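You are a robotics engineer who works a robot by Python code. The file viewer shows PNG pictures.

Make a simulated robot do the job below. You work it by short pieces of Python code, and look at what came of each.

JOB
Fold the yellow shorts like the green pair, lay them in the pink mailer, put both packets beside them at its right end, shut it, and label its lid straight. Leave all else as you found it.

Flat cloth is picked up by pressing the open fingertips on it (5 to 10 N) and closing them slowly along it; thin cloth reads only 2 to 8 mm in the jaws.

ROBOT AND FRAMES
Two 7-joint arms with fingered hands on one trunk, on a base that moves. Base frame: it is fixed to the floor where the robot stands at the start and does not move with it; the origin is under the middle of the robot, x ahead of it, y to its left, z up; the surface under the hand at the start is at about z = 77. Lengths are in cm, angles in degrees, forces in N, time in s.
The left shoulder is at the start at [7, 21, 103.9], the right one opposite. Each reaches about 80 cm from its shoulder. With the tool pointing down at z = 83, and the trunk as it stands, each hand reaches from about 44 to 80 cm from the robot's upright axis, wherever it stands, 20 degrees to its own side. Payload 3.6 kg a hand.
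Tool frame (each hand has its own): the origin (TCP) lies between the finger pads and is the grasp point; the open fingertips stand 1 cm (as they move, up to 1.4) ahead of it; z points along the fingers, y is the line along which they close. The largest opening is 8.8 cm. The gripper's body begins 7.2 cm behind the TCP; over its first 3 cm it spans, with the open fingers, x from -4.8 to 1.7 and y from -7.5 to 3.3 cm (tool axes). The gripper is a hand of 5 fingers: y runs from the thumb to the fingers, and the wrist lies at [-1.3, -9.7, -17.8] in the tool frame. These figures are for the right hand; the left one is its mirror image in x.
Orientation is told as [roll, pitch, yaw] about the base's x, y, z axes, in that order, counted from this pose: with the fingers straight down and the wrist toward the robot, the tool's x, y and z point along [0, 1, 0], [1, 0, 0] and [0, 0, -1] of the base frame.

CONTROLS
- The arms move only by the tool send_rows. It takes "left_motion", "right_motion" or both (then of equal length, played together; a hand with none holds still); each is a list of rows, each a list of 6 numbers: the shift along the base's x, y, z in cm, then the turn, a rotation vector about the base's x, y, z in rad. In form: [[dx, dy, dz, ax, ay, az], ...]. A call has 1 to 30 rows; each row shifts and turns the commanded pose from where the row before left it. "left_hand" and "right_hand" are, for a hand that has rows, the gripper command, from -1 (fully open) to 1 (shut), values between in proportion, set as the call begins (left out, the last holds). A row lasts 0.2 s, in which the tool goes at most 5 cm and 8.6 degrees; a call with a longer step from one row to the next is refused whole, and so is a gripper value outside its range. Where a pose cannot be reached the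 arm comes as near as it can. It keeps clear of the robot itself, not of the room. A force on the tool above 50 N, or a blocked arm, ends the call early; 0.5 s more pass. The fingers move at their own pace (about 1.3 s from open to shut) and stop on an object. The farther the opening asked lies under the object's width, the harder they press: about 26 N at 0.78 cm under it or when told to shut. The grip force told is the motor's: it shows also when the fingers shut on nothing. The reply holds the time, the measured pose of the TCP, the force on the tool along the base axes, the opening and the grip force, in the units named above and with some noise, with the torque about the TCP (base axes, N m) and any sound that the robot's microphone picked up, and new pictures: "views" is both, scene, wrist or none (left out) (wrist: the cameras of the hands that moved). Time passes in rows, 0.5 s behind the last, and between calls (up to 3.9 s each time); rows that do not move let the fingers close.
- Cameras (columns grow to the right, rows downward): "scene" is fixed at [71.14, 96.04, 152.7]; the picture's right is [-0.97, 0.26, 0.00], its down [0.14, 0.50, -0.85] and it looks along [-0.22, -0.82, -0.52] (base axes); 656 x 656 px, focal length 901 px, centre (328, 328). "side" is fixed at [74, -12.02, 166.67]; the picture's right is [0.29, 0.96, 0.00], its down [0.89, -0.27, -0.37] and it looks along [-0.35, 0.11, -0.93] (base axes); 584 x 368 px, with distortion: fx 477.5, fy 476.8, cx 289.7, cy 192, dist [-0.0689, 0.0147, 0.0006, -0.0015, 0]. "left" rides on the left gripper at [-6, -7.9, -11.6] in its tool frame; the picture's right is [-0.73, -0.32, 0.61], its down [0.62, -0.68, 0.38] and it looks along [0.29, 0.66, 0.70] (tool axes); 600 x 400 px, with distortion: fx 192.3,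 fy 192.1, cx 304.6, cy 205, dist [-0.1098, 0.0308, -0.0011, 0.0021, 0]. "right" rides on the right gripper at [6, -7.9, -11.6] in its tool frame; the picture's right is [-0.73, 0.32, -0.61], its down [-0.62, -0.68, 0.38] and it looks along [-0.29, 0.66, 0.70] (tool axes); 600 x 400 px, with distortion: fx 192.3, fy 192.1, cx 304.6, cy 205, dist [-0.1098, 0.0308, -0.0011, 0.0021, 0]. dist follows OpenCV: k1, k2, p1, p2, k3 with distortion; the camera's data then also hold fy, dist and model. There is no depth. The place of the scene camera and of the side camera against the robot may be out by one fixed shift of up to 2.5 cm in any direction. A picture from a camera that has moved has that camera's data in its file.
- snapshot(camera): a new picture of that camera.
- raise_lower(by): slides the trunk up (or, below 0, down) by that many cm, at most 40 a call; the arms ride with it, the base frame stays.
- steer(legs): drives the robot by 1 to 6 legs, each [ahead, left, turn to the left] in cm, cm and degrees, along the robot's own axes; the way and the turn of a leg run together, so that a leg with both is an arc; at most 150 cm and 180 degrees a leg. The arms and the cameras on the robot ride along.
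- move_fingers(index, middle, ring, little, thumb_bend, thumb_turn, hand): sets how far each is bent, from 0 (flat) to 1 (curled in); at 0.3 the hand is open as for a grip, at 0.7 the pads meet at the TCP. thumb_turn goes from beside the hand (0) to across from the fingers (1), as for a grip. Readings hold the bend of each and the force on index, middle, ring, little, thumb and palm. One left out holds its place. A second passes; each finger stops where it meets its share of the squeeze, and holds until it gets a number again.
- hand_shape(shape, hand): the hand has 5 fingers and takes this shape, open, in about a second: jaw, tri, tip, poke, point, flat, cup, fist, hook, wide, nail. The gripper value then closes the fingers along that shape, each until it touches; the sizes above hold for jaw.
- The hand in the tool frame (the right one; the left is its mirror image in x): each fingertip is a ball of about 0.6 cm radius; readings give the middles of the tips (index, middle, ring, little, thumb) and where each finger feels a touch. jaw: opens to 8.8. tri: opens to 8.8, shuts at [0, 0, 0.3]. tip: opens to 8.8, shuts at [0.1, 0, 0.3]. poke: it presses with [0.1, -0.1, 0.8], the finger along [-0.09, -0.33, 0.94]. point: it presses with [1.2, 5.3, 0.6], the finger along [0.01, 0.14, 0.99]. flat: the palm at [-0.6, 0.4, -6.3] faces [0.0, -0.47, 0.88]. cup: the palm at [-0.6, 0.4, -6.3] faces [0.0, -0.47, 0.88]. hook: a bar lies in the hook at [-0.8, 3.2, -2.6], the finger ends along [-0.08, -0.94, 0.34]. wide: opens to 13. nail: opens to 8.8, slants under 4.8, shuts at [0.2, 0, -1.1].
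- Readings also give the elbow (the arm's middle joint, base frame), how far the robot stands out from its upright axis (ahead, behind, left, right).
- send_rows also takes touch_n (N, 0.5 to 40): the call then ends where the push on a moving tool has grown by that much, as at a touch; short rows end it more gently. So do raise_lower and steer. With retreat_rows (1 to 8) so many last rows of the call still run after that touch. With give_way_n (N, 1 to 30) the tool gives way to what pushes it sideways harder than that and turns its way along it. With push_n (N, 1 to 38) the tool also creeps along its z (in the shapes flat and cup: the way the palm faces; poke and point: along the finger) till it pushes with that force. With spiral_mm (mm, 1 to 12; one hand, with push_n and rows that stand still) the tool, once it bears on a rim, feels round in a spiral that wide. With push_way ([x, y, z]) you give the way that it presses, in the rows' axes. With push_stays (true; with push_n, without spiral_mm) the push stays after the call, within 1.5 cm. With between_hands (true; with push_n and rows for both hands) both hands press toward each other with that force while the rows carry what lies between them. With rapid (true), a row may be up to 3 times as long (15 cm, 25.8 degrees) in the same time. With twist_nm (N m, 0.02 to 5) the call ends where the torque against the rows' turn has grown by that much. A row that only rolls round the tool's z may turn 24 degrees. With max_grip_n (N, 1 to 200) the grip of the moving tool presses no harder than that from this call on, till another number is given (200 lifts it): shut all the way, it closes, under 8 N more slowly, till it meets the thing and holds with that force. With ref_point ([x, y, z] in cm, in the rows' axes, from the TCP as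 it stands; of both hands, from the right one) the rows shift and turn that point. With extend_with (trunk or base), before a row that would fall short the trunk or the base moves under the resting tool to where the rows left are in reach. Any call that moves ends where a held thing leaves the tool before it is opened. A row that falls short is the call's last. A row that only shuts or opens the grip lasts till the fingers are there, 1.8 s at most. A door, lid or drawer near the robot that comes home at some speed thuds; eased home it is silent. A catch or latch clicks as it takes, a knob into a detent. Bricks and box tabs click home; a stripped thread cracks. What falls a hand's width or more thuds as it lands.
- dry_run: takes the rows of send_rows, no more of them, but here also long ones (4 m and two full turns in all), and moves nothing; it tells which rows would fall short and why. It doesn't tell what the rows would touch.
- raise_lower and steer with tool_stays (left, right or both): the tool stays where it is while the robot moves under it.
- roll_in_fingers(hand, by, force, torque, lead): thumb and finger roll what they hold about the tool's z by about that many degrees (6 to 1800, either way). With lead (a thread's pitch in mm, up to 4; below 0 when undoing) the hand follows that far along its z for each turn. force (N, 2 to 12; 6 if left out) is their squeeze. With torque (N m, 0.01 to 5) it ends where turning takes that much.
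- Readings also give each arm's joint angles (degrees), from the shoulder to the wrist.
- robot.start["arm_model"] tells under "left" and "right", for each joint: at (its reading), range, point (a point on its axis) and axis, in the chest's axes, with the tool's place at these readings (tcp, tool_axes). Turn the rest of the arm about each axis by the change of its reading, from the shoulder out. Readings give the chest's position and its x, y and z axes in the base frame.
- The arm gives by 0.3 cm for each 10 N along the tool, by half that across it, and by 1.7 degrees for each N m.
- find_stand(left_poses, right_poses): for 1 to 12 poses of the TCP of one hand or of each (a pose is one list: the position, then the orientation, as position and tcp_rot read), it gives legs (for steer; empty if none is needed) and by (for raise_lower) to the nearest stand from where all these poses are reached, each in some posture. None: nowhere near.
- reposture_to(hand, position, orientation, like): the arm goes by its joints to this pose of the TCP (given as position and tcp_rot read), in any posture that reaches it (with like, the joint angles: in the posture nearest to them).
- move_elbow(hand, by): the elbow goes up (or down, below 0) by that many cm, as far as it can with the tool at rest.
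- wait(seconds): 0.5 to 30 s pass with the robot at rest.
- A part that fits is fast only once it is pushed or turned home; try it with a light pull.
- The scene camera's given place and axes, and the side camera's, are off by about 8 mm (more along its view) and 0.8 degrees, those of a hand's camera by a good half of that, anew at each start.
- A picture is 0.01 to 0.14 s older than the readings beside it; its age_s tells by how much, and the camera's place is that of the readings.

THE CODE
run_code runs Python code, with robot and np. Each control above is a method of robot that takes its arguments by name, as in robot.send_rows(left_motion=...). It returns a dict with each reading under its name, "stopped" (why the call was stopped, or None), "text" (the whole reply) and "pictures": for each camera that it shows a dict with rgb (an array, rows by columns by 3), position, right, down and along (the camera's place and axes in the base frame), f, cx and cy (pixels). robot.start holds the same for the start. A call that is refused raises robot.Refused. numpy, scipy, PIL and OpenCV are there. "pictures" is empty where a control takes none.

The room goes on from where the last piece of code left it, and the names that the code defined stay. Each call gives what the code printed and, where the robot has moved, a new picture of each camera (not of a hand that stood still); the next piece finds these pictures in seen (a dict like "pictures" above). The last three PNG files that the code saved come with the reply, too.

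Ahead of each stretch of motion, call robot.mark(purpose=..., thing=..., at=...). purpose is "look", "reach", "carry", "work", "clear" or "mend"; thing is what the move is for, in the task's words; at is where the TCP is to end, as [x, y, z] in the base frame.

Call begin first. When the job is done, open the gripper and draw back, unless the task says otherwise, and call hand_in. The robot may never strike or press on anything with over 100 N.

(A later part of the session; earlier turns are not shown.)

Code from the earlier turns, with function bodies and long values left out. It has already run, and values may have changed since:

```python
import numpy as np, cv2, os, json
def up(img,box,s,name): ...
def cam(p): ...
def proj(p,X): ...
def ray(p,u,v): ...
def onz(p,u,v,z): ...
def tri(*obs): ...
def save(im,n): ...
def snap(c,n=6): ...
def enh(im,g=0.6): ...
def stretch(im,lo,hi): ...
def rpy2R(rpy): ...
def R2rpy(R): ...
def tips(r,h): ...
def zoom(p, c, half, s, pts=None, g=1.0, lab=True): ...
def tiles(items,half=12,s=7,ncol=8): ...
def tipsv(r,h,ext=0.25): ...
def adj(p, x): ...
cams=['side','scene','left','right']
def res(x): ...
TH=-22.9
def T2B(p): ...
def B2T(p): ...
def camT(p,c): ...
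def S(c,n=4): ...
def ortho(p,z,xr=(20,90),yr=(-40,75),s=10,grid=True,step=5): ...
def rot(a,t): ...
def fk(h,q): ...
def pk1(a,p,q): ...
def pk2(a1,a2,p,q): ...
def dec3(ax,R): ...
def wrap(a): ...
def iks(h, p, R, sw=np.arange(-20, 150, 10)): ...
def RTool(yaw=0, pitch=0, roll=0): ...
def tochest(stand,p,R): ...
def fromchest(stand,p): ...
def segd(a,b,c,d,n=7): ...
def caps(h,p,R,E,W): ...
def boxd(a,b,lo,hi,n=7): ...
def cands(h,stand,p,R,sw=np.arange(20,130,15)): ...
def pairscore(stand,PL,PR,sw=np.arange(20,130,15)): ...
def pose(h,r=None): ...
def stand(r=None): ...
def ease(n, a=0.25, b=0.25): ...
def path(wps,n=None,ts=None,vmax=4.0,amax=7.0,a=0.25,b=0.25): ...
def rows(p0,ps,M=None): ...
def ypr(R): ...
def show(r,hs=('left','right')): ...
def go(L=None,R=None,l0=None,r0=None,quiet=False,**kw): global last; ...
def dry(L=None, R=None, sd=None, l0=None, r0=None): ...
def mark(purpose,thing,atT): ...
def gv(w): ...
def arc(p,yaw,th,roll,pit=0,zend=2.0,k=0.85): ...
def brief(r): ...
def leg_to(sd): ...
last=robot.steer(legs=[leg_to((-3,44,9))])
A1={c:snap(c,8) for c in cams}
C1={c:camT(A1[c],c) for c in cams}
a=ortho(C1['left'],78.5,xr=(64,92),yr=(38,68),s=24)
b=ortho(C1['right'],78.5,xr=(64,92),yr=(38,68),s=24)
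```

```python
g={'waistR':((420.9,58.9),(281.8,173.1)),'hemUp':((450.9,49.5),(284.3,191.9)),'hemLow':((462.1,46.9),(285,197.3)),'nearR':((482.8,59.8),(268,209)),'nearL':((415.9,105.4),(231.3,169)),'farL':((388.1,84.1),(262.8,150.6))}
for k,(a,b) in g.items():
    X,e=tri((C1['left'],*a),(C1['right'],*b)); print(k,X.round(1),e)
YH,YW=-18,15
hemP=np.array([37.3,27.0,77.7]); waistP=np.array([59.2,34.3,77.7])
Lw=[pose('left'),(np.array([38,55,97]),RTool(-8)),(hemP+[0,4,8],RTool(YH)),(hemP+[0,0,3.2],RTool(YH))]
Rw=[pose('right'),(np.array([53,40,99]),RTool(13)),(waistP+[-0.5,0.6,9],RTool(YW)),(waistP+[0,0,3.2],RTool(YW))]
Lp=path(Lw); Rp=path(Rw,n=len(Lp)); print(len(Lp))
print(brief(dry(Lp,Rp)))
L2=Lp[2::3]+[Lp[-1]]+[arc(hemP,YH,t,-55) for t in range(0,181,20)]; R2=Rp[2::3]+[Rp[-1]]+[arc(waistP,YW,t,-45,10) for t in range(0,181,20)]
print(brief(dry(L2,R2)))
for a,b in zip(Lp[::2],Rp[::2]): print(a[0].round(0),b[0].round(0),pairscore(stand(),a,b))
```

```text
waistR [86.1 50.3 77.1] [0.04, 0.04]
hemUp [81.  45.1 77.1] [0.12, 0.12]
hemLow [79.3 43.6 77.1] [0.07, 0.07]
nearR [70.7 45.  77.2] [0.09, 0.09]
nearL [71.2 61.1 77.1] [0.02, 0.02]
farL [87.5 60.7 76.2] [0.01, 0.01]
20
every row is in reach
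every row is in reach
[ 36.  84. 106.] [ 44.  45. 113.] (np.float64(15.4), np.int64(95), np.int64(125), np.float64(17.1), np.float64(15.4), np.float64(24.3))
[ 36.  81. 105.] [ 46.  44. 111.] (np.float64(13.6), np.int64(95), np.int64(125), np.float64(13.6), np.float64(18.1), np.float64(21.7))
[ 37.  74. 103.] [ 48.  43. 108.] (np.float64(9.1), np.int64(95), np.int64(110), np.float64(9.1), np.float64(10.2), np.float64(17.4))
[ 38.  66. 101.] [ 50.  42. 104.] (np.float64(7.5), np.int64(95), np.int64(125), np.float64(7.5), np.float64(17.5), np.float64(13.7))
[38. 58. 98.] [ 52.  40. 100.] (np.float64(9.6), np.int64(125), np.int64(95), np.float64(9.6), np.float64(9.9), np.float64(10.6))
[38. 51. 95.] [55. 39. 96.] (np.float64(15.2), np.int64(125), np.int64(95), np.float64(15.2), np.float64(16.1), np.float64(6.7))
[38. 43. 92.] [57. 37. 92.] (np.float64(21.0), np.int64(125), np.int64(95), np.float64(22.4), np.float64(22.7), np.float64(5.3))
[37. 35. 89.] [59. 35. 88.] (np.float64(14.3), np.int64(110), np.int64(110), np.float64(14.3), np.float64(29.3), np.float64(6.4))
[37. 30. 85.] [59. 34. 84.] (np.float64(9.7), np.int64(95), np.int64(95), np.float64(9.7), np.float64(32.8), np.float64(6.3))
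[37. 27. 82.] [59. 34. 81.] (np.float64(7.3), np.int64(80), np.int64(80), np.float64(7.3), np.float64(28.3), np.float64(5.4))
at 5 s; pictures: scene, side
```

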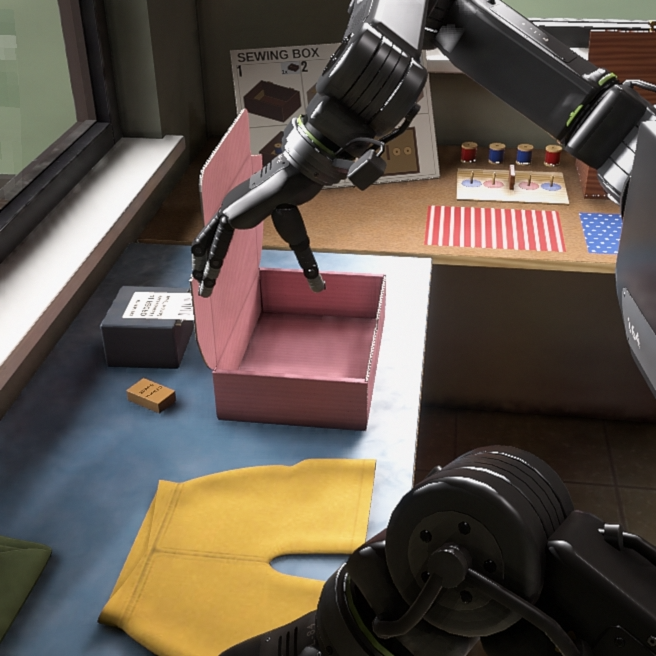

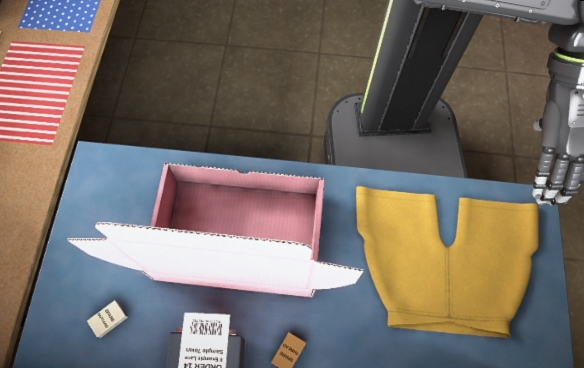

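```python
YH,YW=-20,20
hemP=np.array([38.0,27.6,77.7]); waistP=np.array([57.7,33.8,77.7])
Lw=[pose('left'),(np.array([37.5,55,97]),RTool(-9)),(hemP+[0,3.5,7.5],RTool(YH)),(hemP+[0,0,2.2],RTool(YH))]
Rw=[pose('right'),(np.array([52,40,99]),RTool(15)),(waistP+[-0.5,0.6,8.5],RTool(YW)),(waistP+[0,0,2.2],RTool(YW))]
Lp=path(Lw); Rp=path(Rw,n=len(Lp))
d=brief(dry(Lp,Rp)); print(d)
if 'every row' in d:
    mark('reach','yellow shorts',hemP)
    r=go(Lp,Rp,left_hand=gv(4.6),right_hand=gv(4.6))
    print(r['left_fingertips'],r['right_fingertips'])
```

```text
every row is in reach
t 10.5 stopped: None | stand [ -2.8  43.9   9.2 118.1] | sound None
  left p [38.02 27.87 79.9 ] ypr [-19.9   0.1   0. ] F [-1.1 -0.6 -0.4] w 4.5 g 0.0 ff [0.0, 0.1, 0.1, 0.0, 0.0, 0.0] 
     q [55.1, -10.7, -96.7, 83.6, 20.1, -74.6, 74.2] elb [ 26.  61. 101.]
  right p [57.43 33.73 79.9 ] ypr [20.  -0.2 -0.1] F [ 0.3  1.  -0.1] w 4.55 g 0.1 ff [0.0, 0.0, 0.0, 0.0, 0.1, 0.0] 
     q [83.6, 42.0, -119.2, 89.8, -138.7, 34.6, -108.8] elb [ 34.  10. 114.]
  + left joints allow a turn about the tool's z of [90.0, -10.0]
  + right joints allow a turn about the tool's z of [110.0, -20.0]
[[-0.47, 2.87, 0.31], [0.87, 2.91, 0.37], [2.36, 2.93, -0.02], [3.63, 3.08, -1.04], [-0.09, -3.02, 0.26]] [[0.53, 2.92, 0.33], [-0.91, 2.89, 0.36], [-2.31, 3.06, -0.03], [-3.63, 3.11, -1.01], [-0.04, -2.89, 0.32]]
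at 11 s; pictures: scene, right, left, side
```

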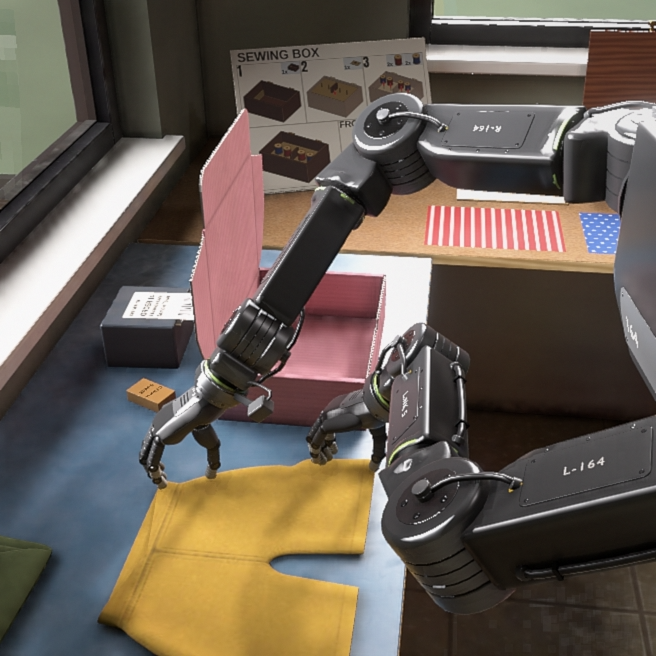

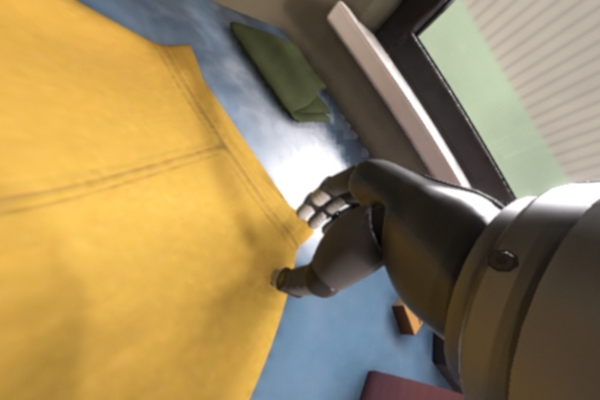

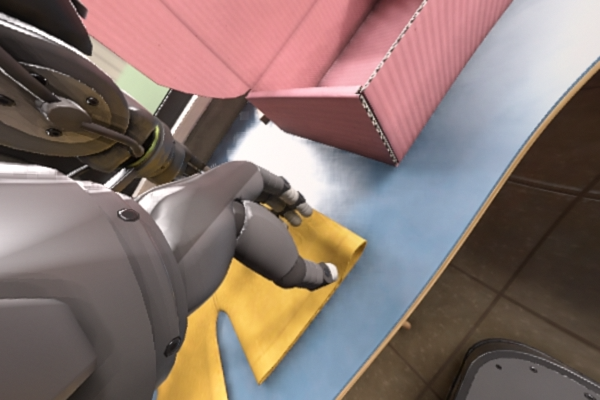

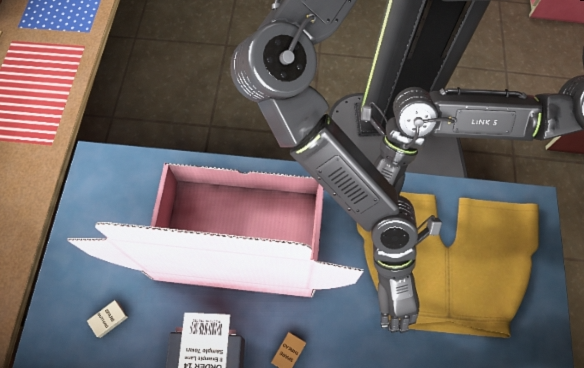

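```python
def tipsT(h,r=None):
    r=r or last; p,R=pose(h,r); return p+np.array(r[h+'_fingertips'])@R.T
def orthom(p,z,xr,yr,s,pts=(),step=5,g=1):
    im=np.ascontiguousarray(ortho(p,z,xr,yr,s,step=step))
    if g!=1: im=enh(im,g)
    for q in pts: cv2.circle(im,(int((yr[1]-q[1])*s),int((xr[1]-q[0])*s)),int(0.6*s),(255,0,0),1)
    return im
C={c:S(c) for c in cams}
save(np.hstack([orthom(C['left'],77.3,(28,50),(16,40),30,tipsT('left')),orthom(C['right'],77.3,(46,68),(24,48),30,tipsT('right'))]),'a.png')
save(np.hstack([zoom(C['left'],(310,250),(70,60),6,tipsT('left')),zoom(C['right'],(300,240),(60,60),6,tipsT('right'))]),'b.png')
up(C['right']['rgb'],(215,10,345,135),8,'c.png')
```

```text
at 11 s; pictures: a.png, b.png, c.png
```

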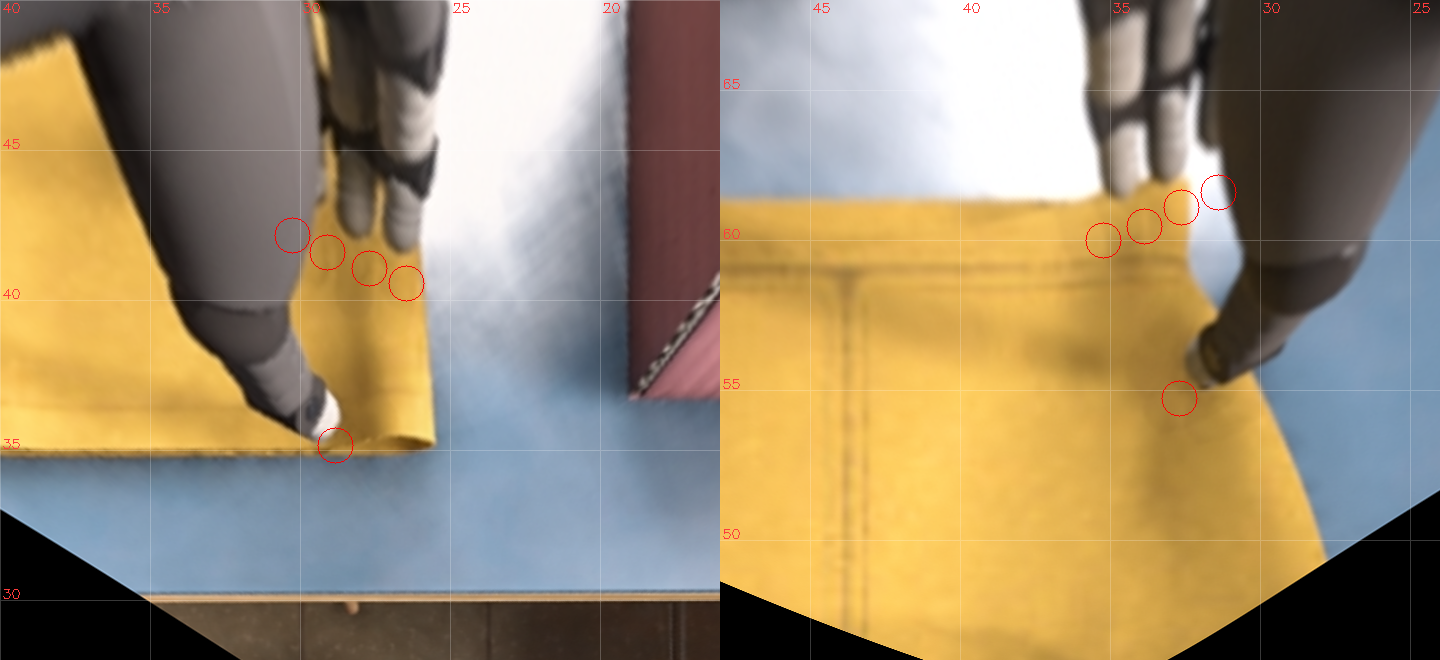

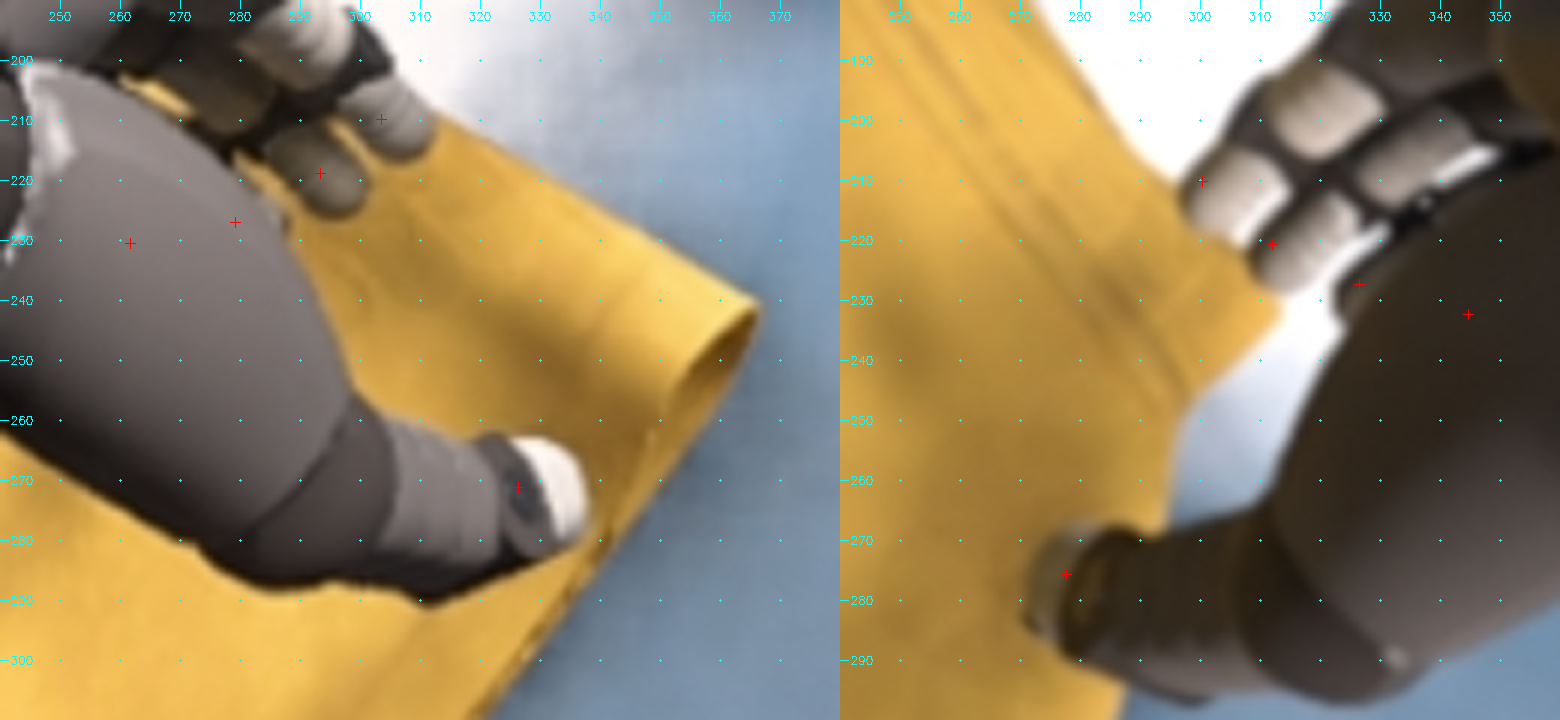

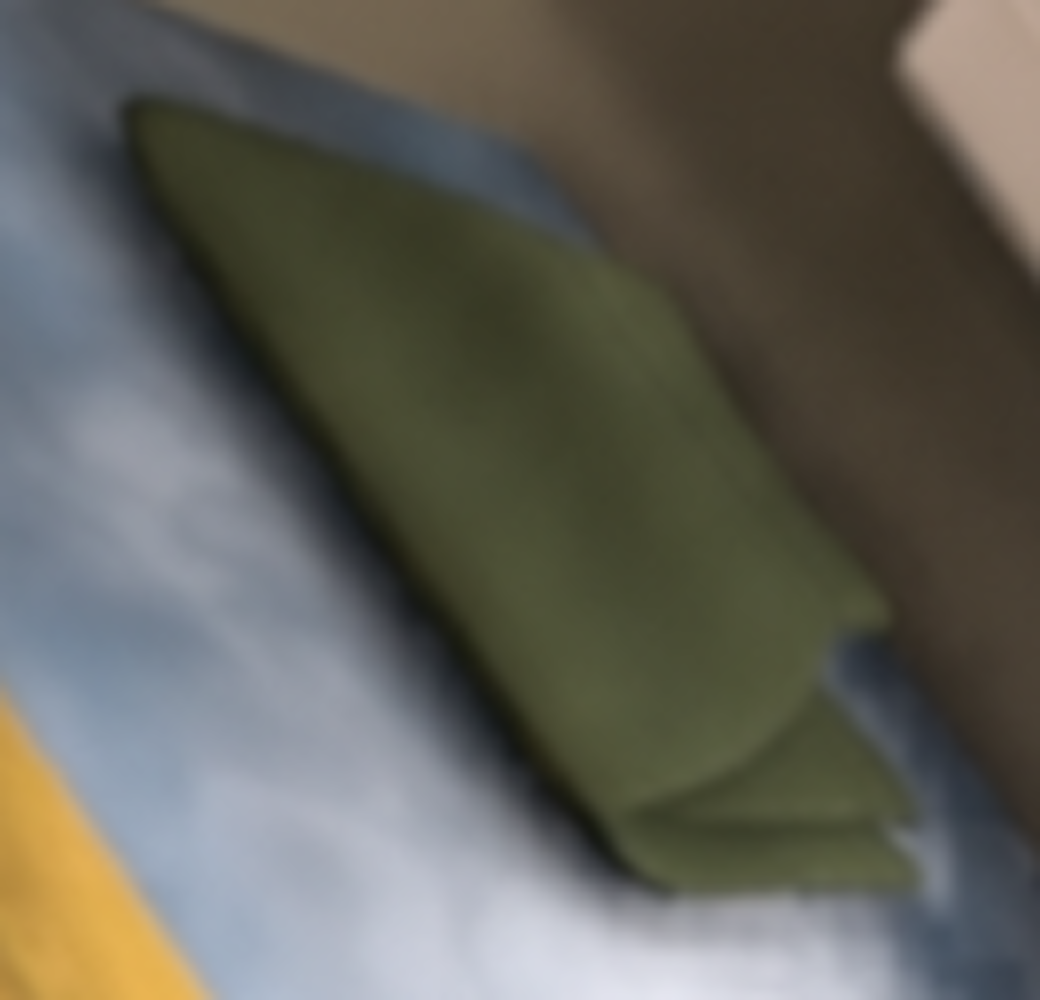

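```python
def Z(n): return [[0.]*6 for _ in range(n)]
def dT(d,rv=(0,0,0)): return [float(x) for x in np.r_[T2B(d),T2B(rv)]]
mark('reach','yellow shorts',hemP)
last=robot.send_rows(left_motion=[dT([0.1,-0.1,-0.4]),dT([0.05,-0.1,-0.3])]+Z(5),right_motion=[dT([0.1,0,-0.4]),dT([0.05,0,-0.3])]+Z(5),push_n=7)
show(last); print(last['text'][:600])
```

```text
t 12.3 stopped: None | stand [ -3.   44.    9.2 118.4] | sound None
  left p [37.99 27.61 78.04] ypr [-20.    0.1  -0. ] F [ 0.8 -0.9  8.8] w 4.66 g 0.1 ff [0.1, 0.0, 0.0, 0.0, 0.0, 0.1] 
     q [53.1, -11.5, -97.7, 79.7, 18.6, -71.5, 74.0] elb [ 25.  61. 100.]
  right p [57.62 33.8  78.17] ypr [20.   0.2 -0. ] F [ 0.6 -0.6  7.6] w 4.6 g 0.0 ff [0.1, 0.0, 0.1, 0.1, 0.1, 0.0] 
     q [80.6, 40.6, -118.5, 86.4, -141.0, 32.9, -107.6] elb [ 34.  10. 113.]
  + left_mean force [0.12, -0.49, 2.54]
  + right_mean force [0.29, -0.08, 3.43]
  + left joints allow a turn about the tool's z of [60.0, -20.0]
  + right joints allow a turn about the tool's z of [110.0, -20.0]
time: 12.3
left_position: [45.74, 10.65, 78.04]
left_tcp_rot: [0.0, -0.1, -42.9]
left_contact_force: [0.4, -1.2, 8.8]
left_mean force: [0.12, -0.49, 2.54]
left_torque: [0.13, 0.1, 0.05]
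left_width: 4.66
left_gripper_force: 0.1
left_shape: jaw
left_bend: [0.49, 0.49, 0.49, 0.49, 0.49, 1.0]
left_finger forces: [0.1, 0.0, 0.0, 0.0, 0.0, 0.1]
left_fingertips: [[-0.47, 2.87, 0.31], [0.94, 2.87, 0.24], [2.36, 2.93, -0.02], [3.63, 3.08, -1.04], [0.04, -3.04, 0.23]]
left_joint angles: [53.1, -11.5, -97.7, 79.7, 18.6, -71.5, 74.0]
left_elbow: [46.39, 46.33, 100.33]
right_position: [66.23, 8.71, 78.17]
at 12 s; pictures: scene, right, left, side
```

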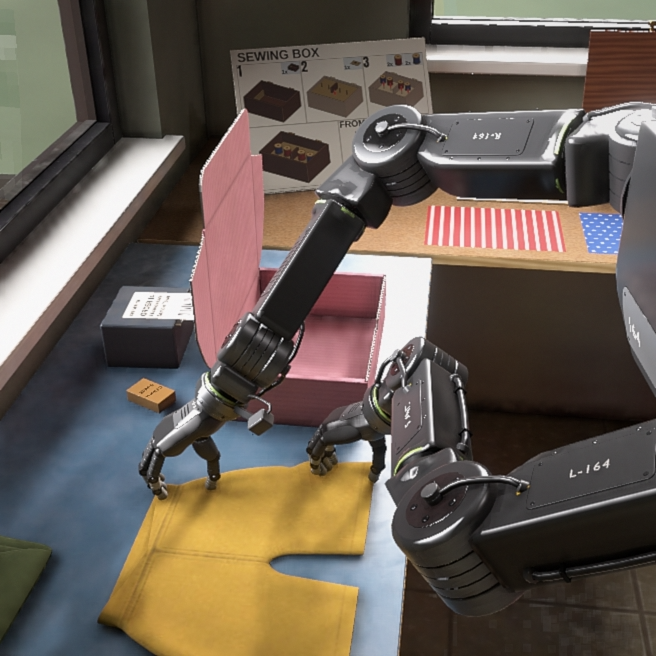

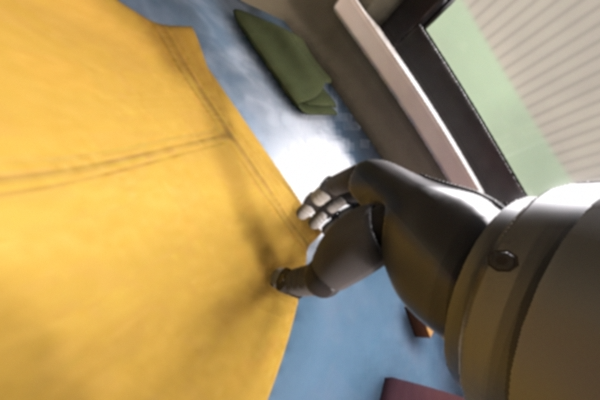

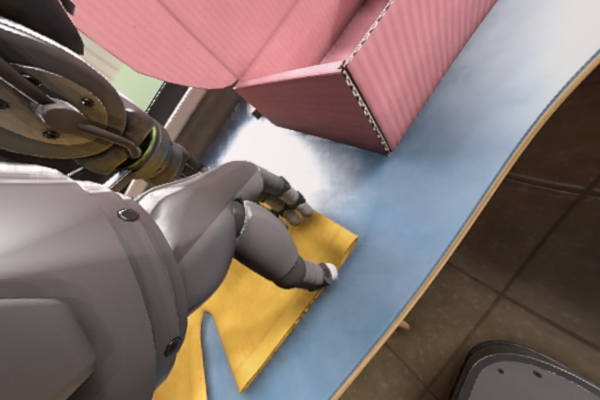

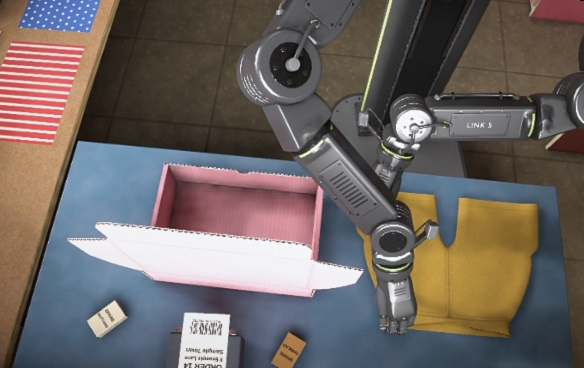

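```python
mark('work','yellow shorts',hemP+[1.4,0.3,0.3])
last=robot.send_rows(left_motion=[dT([0.28,0.04,0])]*5+Z(5),right_motion=[dT([-0.28,-0.06,0])]*5+Z(5),push_n=7,left_hand=1,right_hand=1,max_grip_n=7)
show(last); print(last['left_fingertips'],last['right_fingertips'])
def wz(hs=('left','right'),name='a.png'):
    ims=[]
    for h in hs:
        p=S(h,3); ims.append(zoom(p,(305,240),(90,75),4,lab=False))
    save(np.hstack(ims),name)
wz()
p=S('scene',3); save(zoom(p,(270,500),(150,100),4,lab=False),'b.png')
```

```text
t 15.0 stopped: None | stand [ -3.   44.    9.2 118.3] | sound None
  left p [39.41 27.83 78.12] ypr [-20.  -0.   0.] F [0.  0.4 6. ] w 0.0 g 7.1 ff [0.0, 0.0, 0.1, 0.0, 0.0, 0.1] 
     q [53.8, -11.7, -96.7, 77.5, 19.7, -69.9, 72.2] elb [ 25.  61. 101.]
  right p [56.32 33.35 78.22] ypr [19.9 -0.1 -0.1] F [-0.6 -0.7  8. ] w 0.03 g 6.5 ff [0.0, 0.0, 0.1, 0.0, 0.0, 0.0] 
     q [80.3, 42.8, -118.0, 90.3, -143.2, 34.8, -106.1] elb [ 33.  10. 113.]
  + left_mean force [0.25, 0.11, 7.77]
  + right_mean force [0.54, 0.18, 8.06]
  + left joints allow a turn about the tool's z of [70.0, -20.0]
  + right joints allow a turn about the tool's z of [120.0, -20.0]
[[-0.56, 0.11, 0.27], [0.98, 0.23, 0.37], [2.36, -0.15, -0.04], [3.53, 0.01, -1.02], [0.04, -1.22, 0.21]] [[0.51, 0.26, 0.35], [-0.95, 0.39, 0.28], [-2.29, -0.13, 0.0], [-3.46, -0.01, -0.96], [0.04, -1.24, 0.37]]
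at 15 s; pictures: scene, right, left, side, a.png, b.png
```

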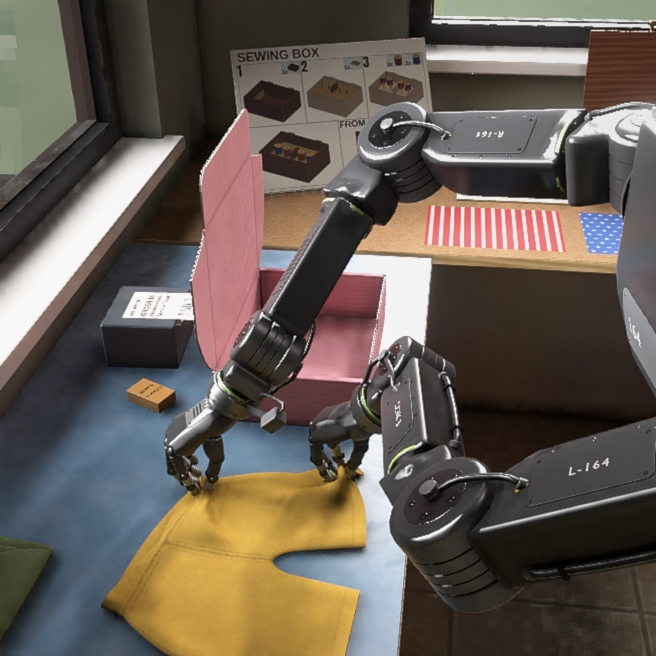

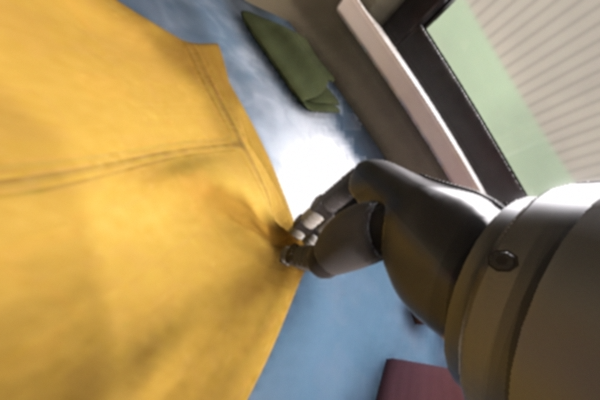

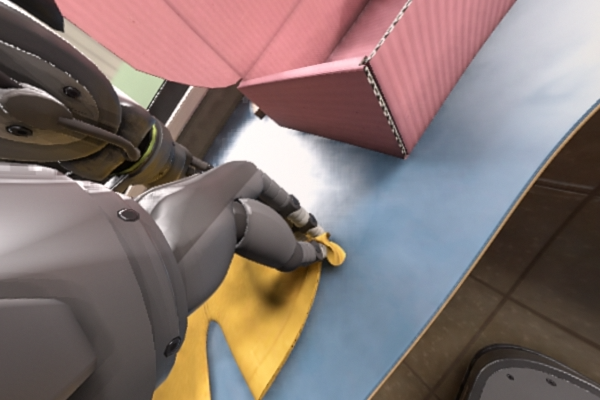

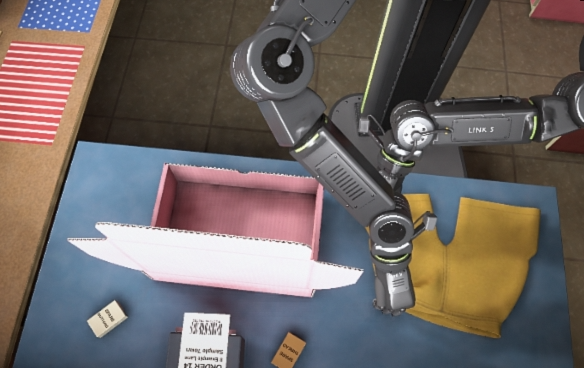

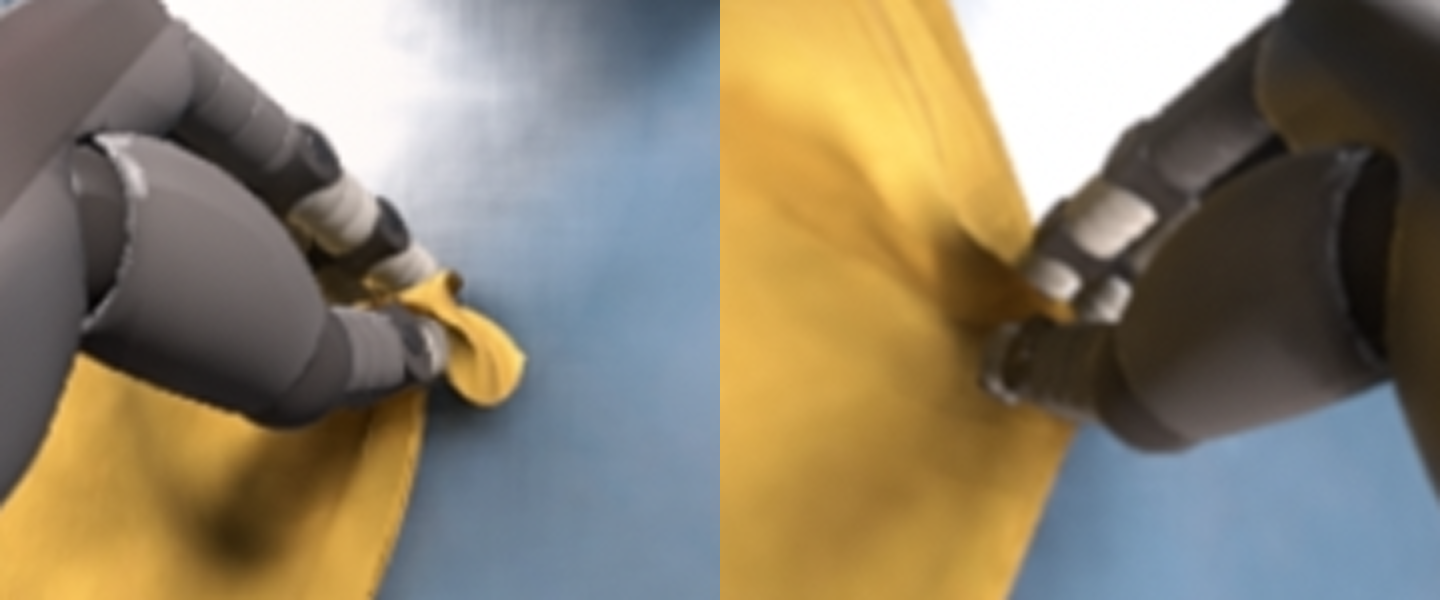

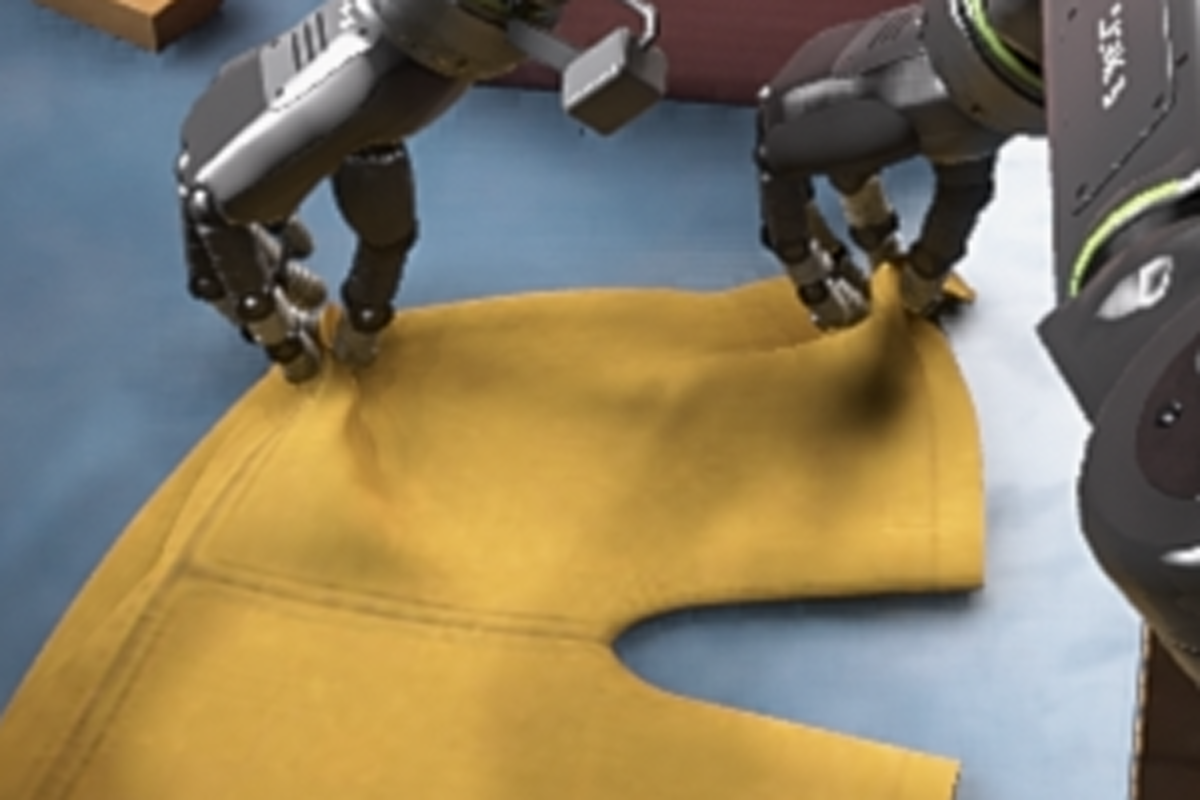

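```python
C={c:S(c) for c in cams}
save(np.hstack([orthom(C['side'],77.3,(28,68),(20,68),16,np.r_[tipsT('left'),tipsT('right')]),orthom(C['scene'],77.3,(28,68),(20,68),16,np.r_[tipsT('left'),tipsT('right')])]),'a.png')
```

```text
at 15 s; pictures: a.png
```

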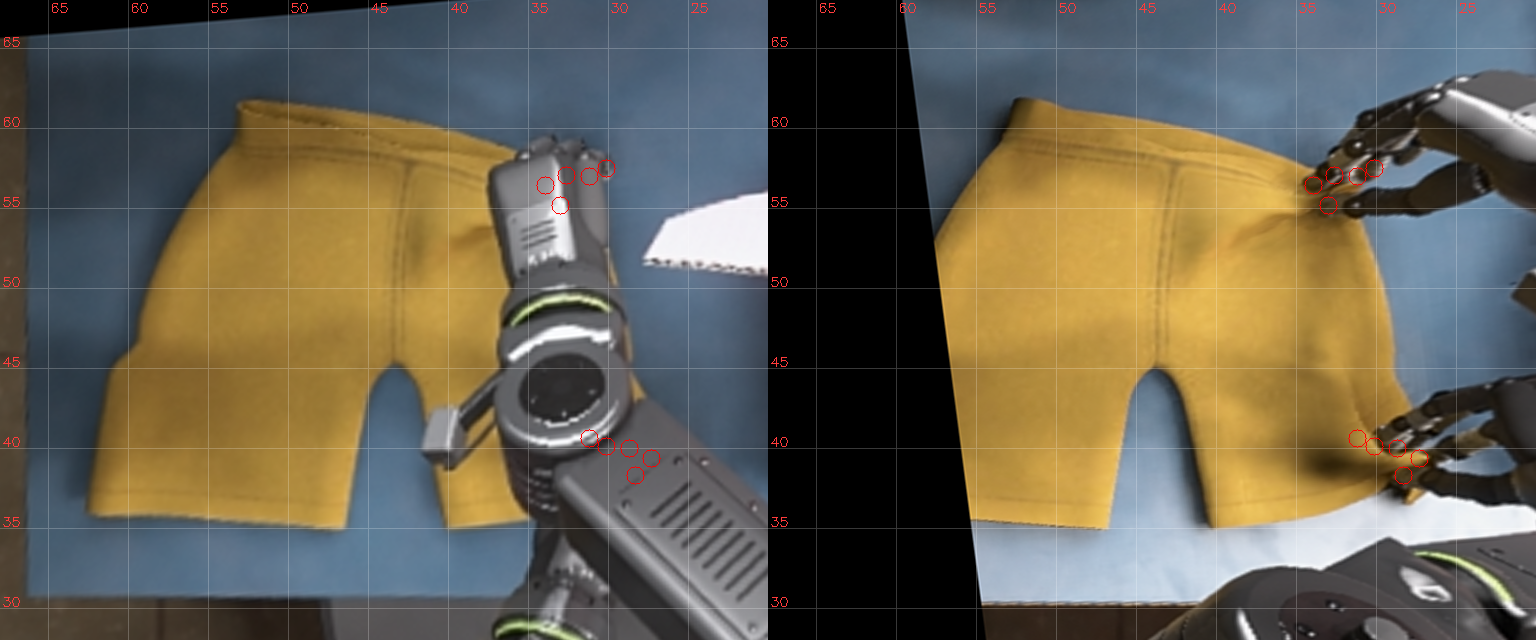

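```python
ax0=np.array([45.2,43.4,77.2]); aa=np.radians(-3.6); axd=np.array([np.cos(aa),np.sin(aa),0]); axn=np.array([-np.sin(aa),np.cos(aa),0])
def fold1(p0,yaw,th,roll,pit,zend,k=0.86,endf=0.97):
    s=(p0-ax0)@axd; r=-(p0-ax0)@axn; f=th/180; c=np.cos(np.radians(th))
    p=ax0+s*axd-r*c*(1-(1-endf)*f)*axn
    p[2]=p0[2]*(1-f)+zend*f+ (k*r-((p0[2]+zend)/2-77.2))*np.sin(np.radians(th))
    return (p,RTool(yaw,pit*f,roll*f))
pl0,pr0=pose('left')[0],pose('right')[0]
FL=lambda t: fold1(pl0,YH,t,-50,0,80.2); FR=lambda t: fold1(pr0,YW,t,-45,8,79.2)
ths=160*ease(18,0.25,0.25)
Lp=[FL(t) for t in ths]; Rp=[FR(t) for t in ths]
for t in (0,45,90,135,160,180):
    a,b=FL(t),FR(t); print(t,a[0].round(1),b[0].round(1),round(np.linalg.norm(a[0]-b[0]),1),'camR',(b[0]+b[1]@[6,-7.9,-11.6]).round(1),'camL',(a[0]+a[1]@[-6,-7.9,-11.6]).round(1),'littleL',(a[0]+a[1]@[3.5,0,-1]).round(1))
d=brief(dry(Lp+[FL(180)],Rp+[FR(180)])); print(d)
if 'every row' in d:
    mark('work','yellow shorts',FL(180)[0])
    r=go(Lp,Rp,max_grip_n=15)
    wz()
    C={c:S(c) for c in ['side','scene']}
    save(np.hstack([orthom(C['side'],77.3,(28,68),(25,70),16),orthom(C['scene'],77.3,(28,68),(25,70),16)]),'b.png')
```

```text
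0 [39.4 27.8 78.1] [56.3 33.3 78.2] 17.8 camR [46.8 36.3 89.8] camL [29.9 24.9 89.7] littleL [40.6 31.1 79.1]
45 [39.7 32.6 86.9] [56.5 36.1 83.1] 17.6 camR [46.6 41.1 93.6] camL [30.2 32.2 98.9] littleL [40.9 36.  87.2]
90 [40.4 43.7 90.9] [56.9 42.7 85.2] 17.5 camR [46.7 49.3 94.4] camL [ 30.9  45.9 102.6] littleL [41.6 47.1 90.4]
135 [41.1 54.7 88. ] [57.3 49.1 83.6] 17.7 camR [46.7 57.2 91.1] camL [31.6 59.4 99. ] littleL [42.3 57.9 86.8]
160 [41.3 58.2 84. ] [57.4 51.2 81.3] 17.8 camR [46.7 59.8 87.8] camL [31.8 64.2 94.3] littleL [42.5 61.3 82.4]
180 [41.4 59.1 80.2] [57.5 51.7 79.2] 17.7 camR [46.6 60.8 84.8] camL [31.9 66.1 89.9] littleL [42.6 62.  78.3]
every row is in reach
t 19.5 stopped: None | stand [ -2.8  44.4   9.2 118.3] | sound None
  left p [41.56 58.59 83.73] ypr [-14.3  14.1 -42.6] F [ 2.6 -0.8 -1.7] w 0.0 g 15.3 ff [0.0, 0.0, 0.1, 0.0, 0.0, 0.0] 
     q [65.8, 53.4, -106.8, 104.4, 66.3, 5.0, 44.0] elb [ 15.  91. 109.]
  right p [57.39 51.58 80.82] ypr [ 20.   -7.4 -36.9] F [-2.   2.   0.9] w 0.03 g 14.8 ff [0.0, 0.1, 0.0, 0.0, 0.0, 0.0] 
     q [77.1, -5.0, -115.3, 54.5, -134.0, 73.7, -125.5] elb [ 35.  34. 110.]
  + left_touch [None, [0.3, 3.31, -5.58], None, None, None]
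  + left joints allow a turn about the tool's z of [100.0, 0.0]
  + right joints allow a turn about the tool's z of [20.0, -30.0]
at 19 s; pictures: scene, right, left, side, a.png, b.png
```

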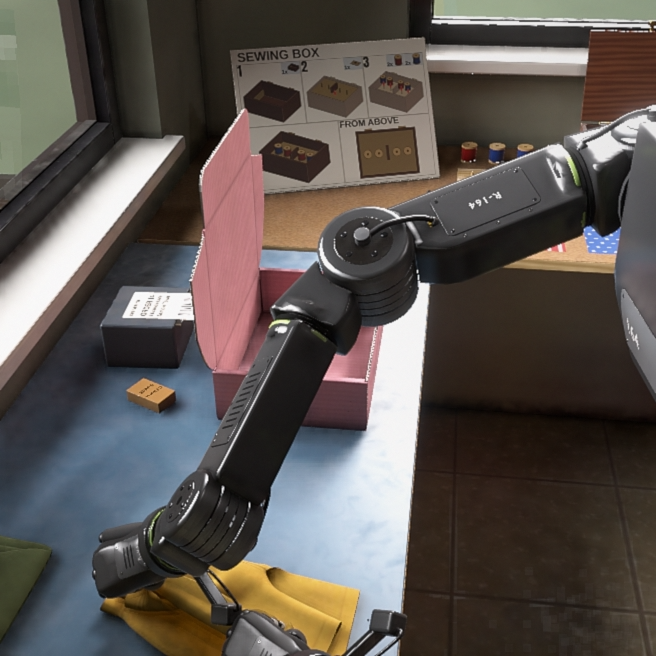

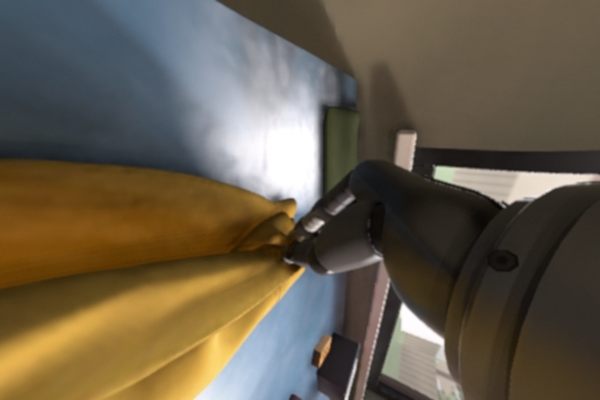

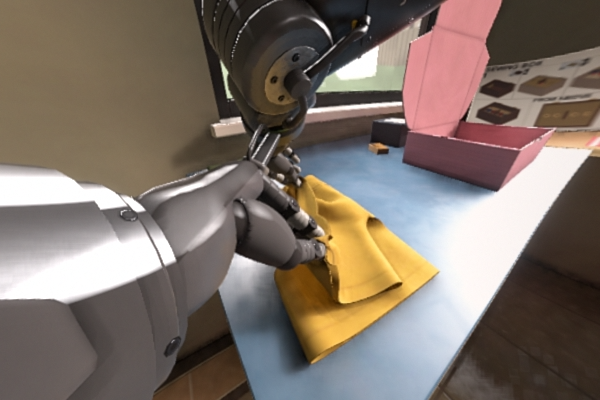

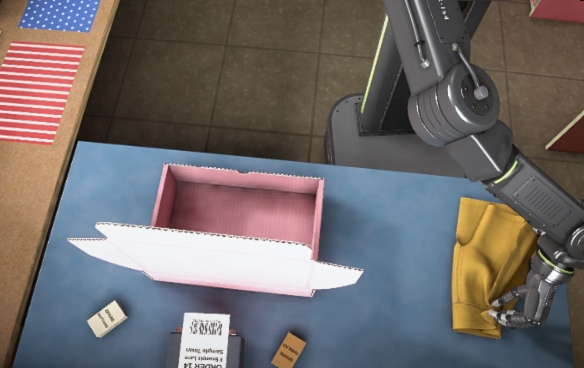

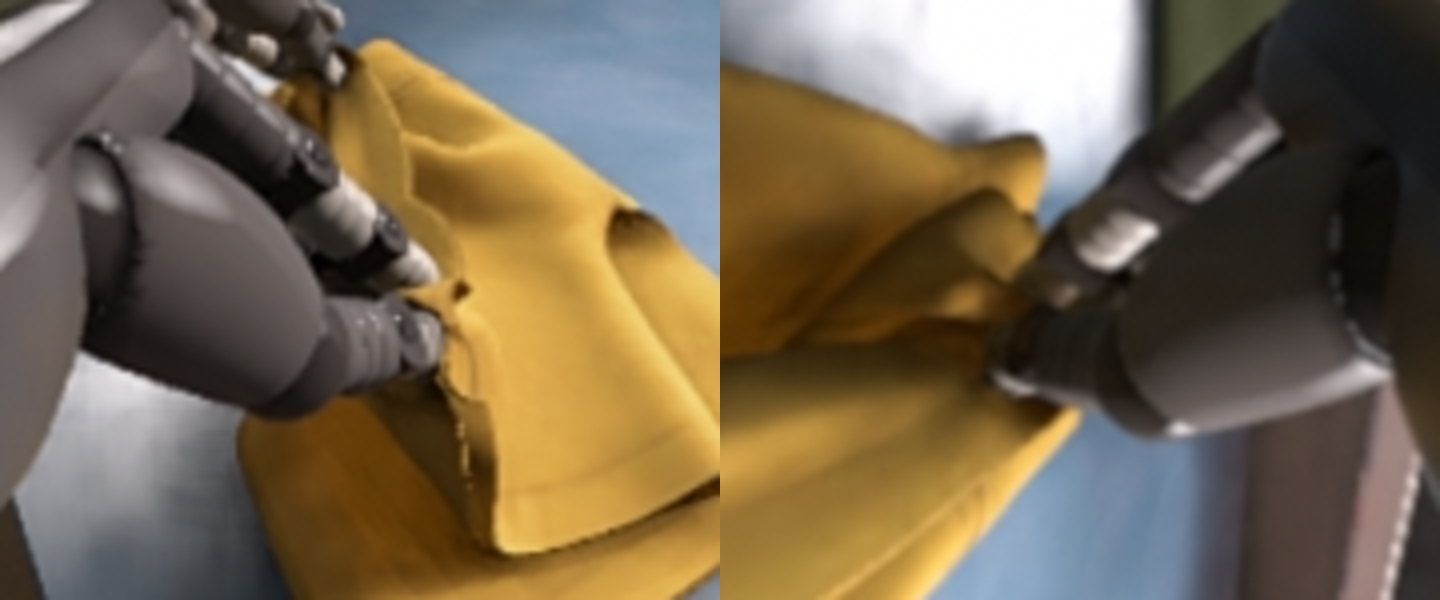

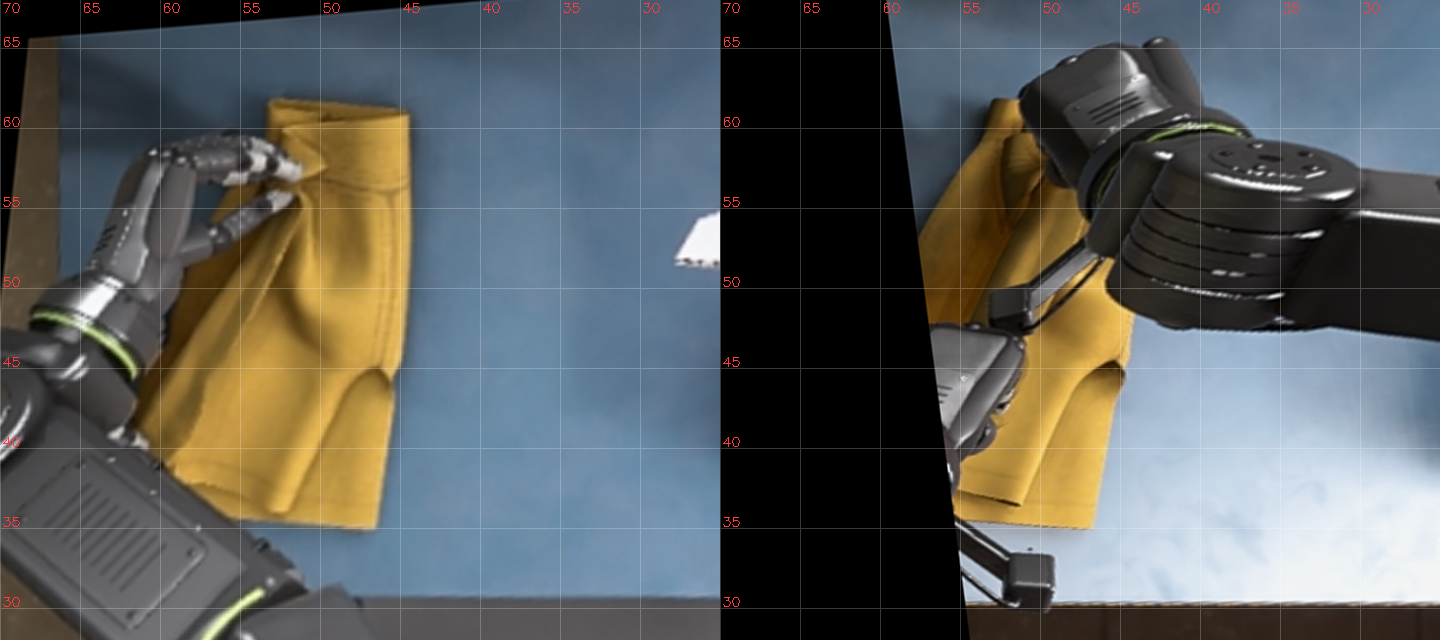

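```python
C={c:S(c,6) for c in cams}
save(zoom(C['left'],(350,260),(110,110),5,g=0.85),'a.png')
save(zoom(C['side'],(500,265),(65,80),7,g=0.8),'b.png')
save(zoom(C['scene'],(240,600),(150,56),5,g=0.8),'c.png')
```

```text
at 19 s; pictures: a.png, b.png, c.png
```

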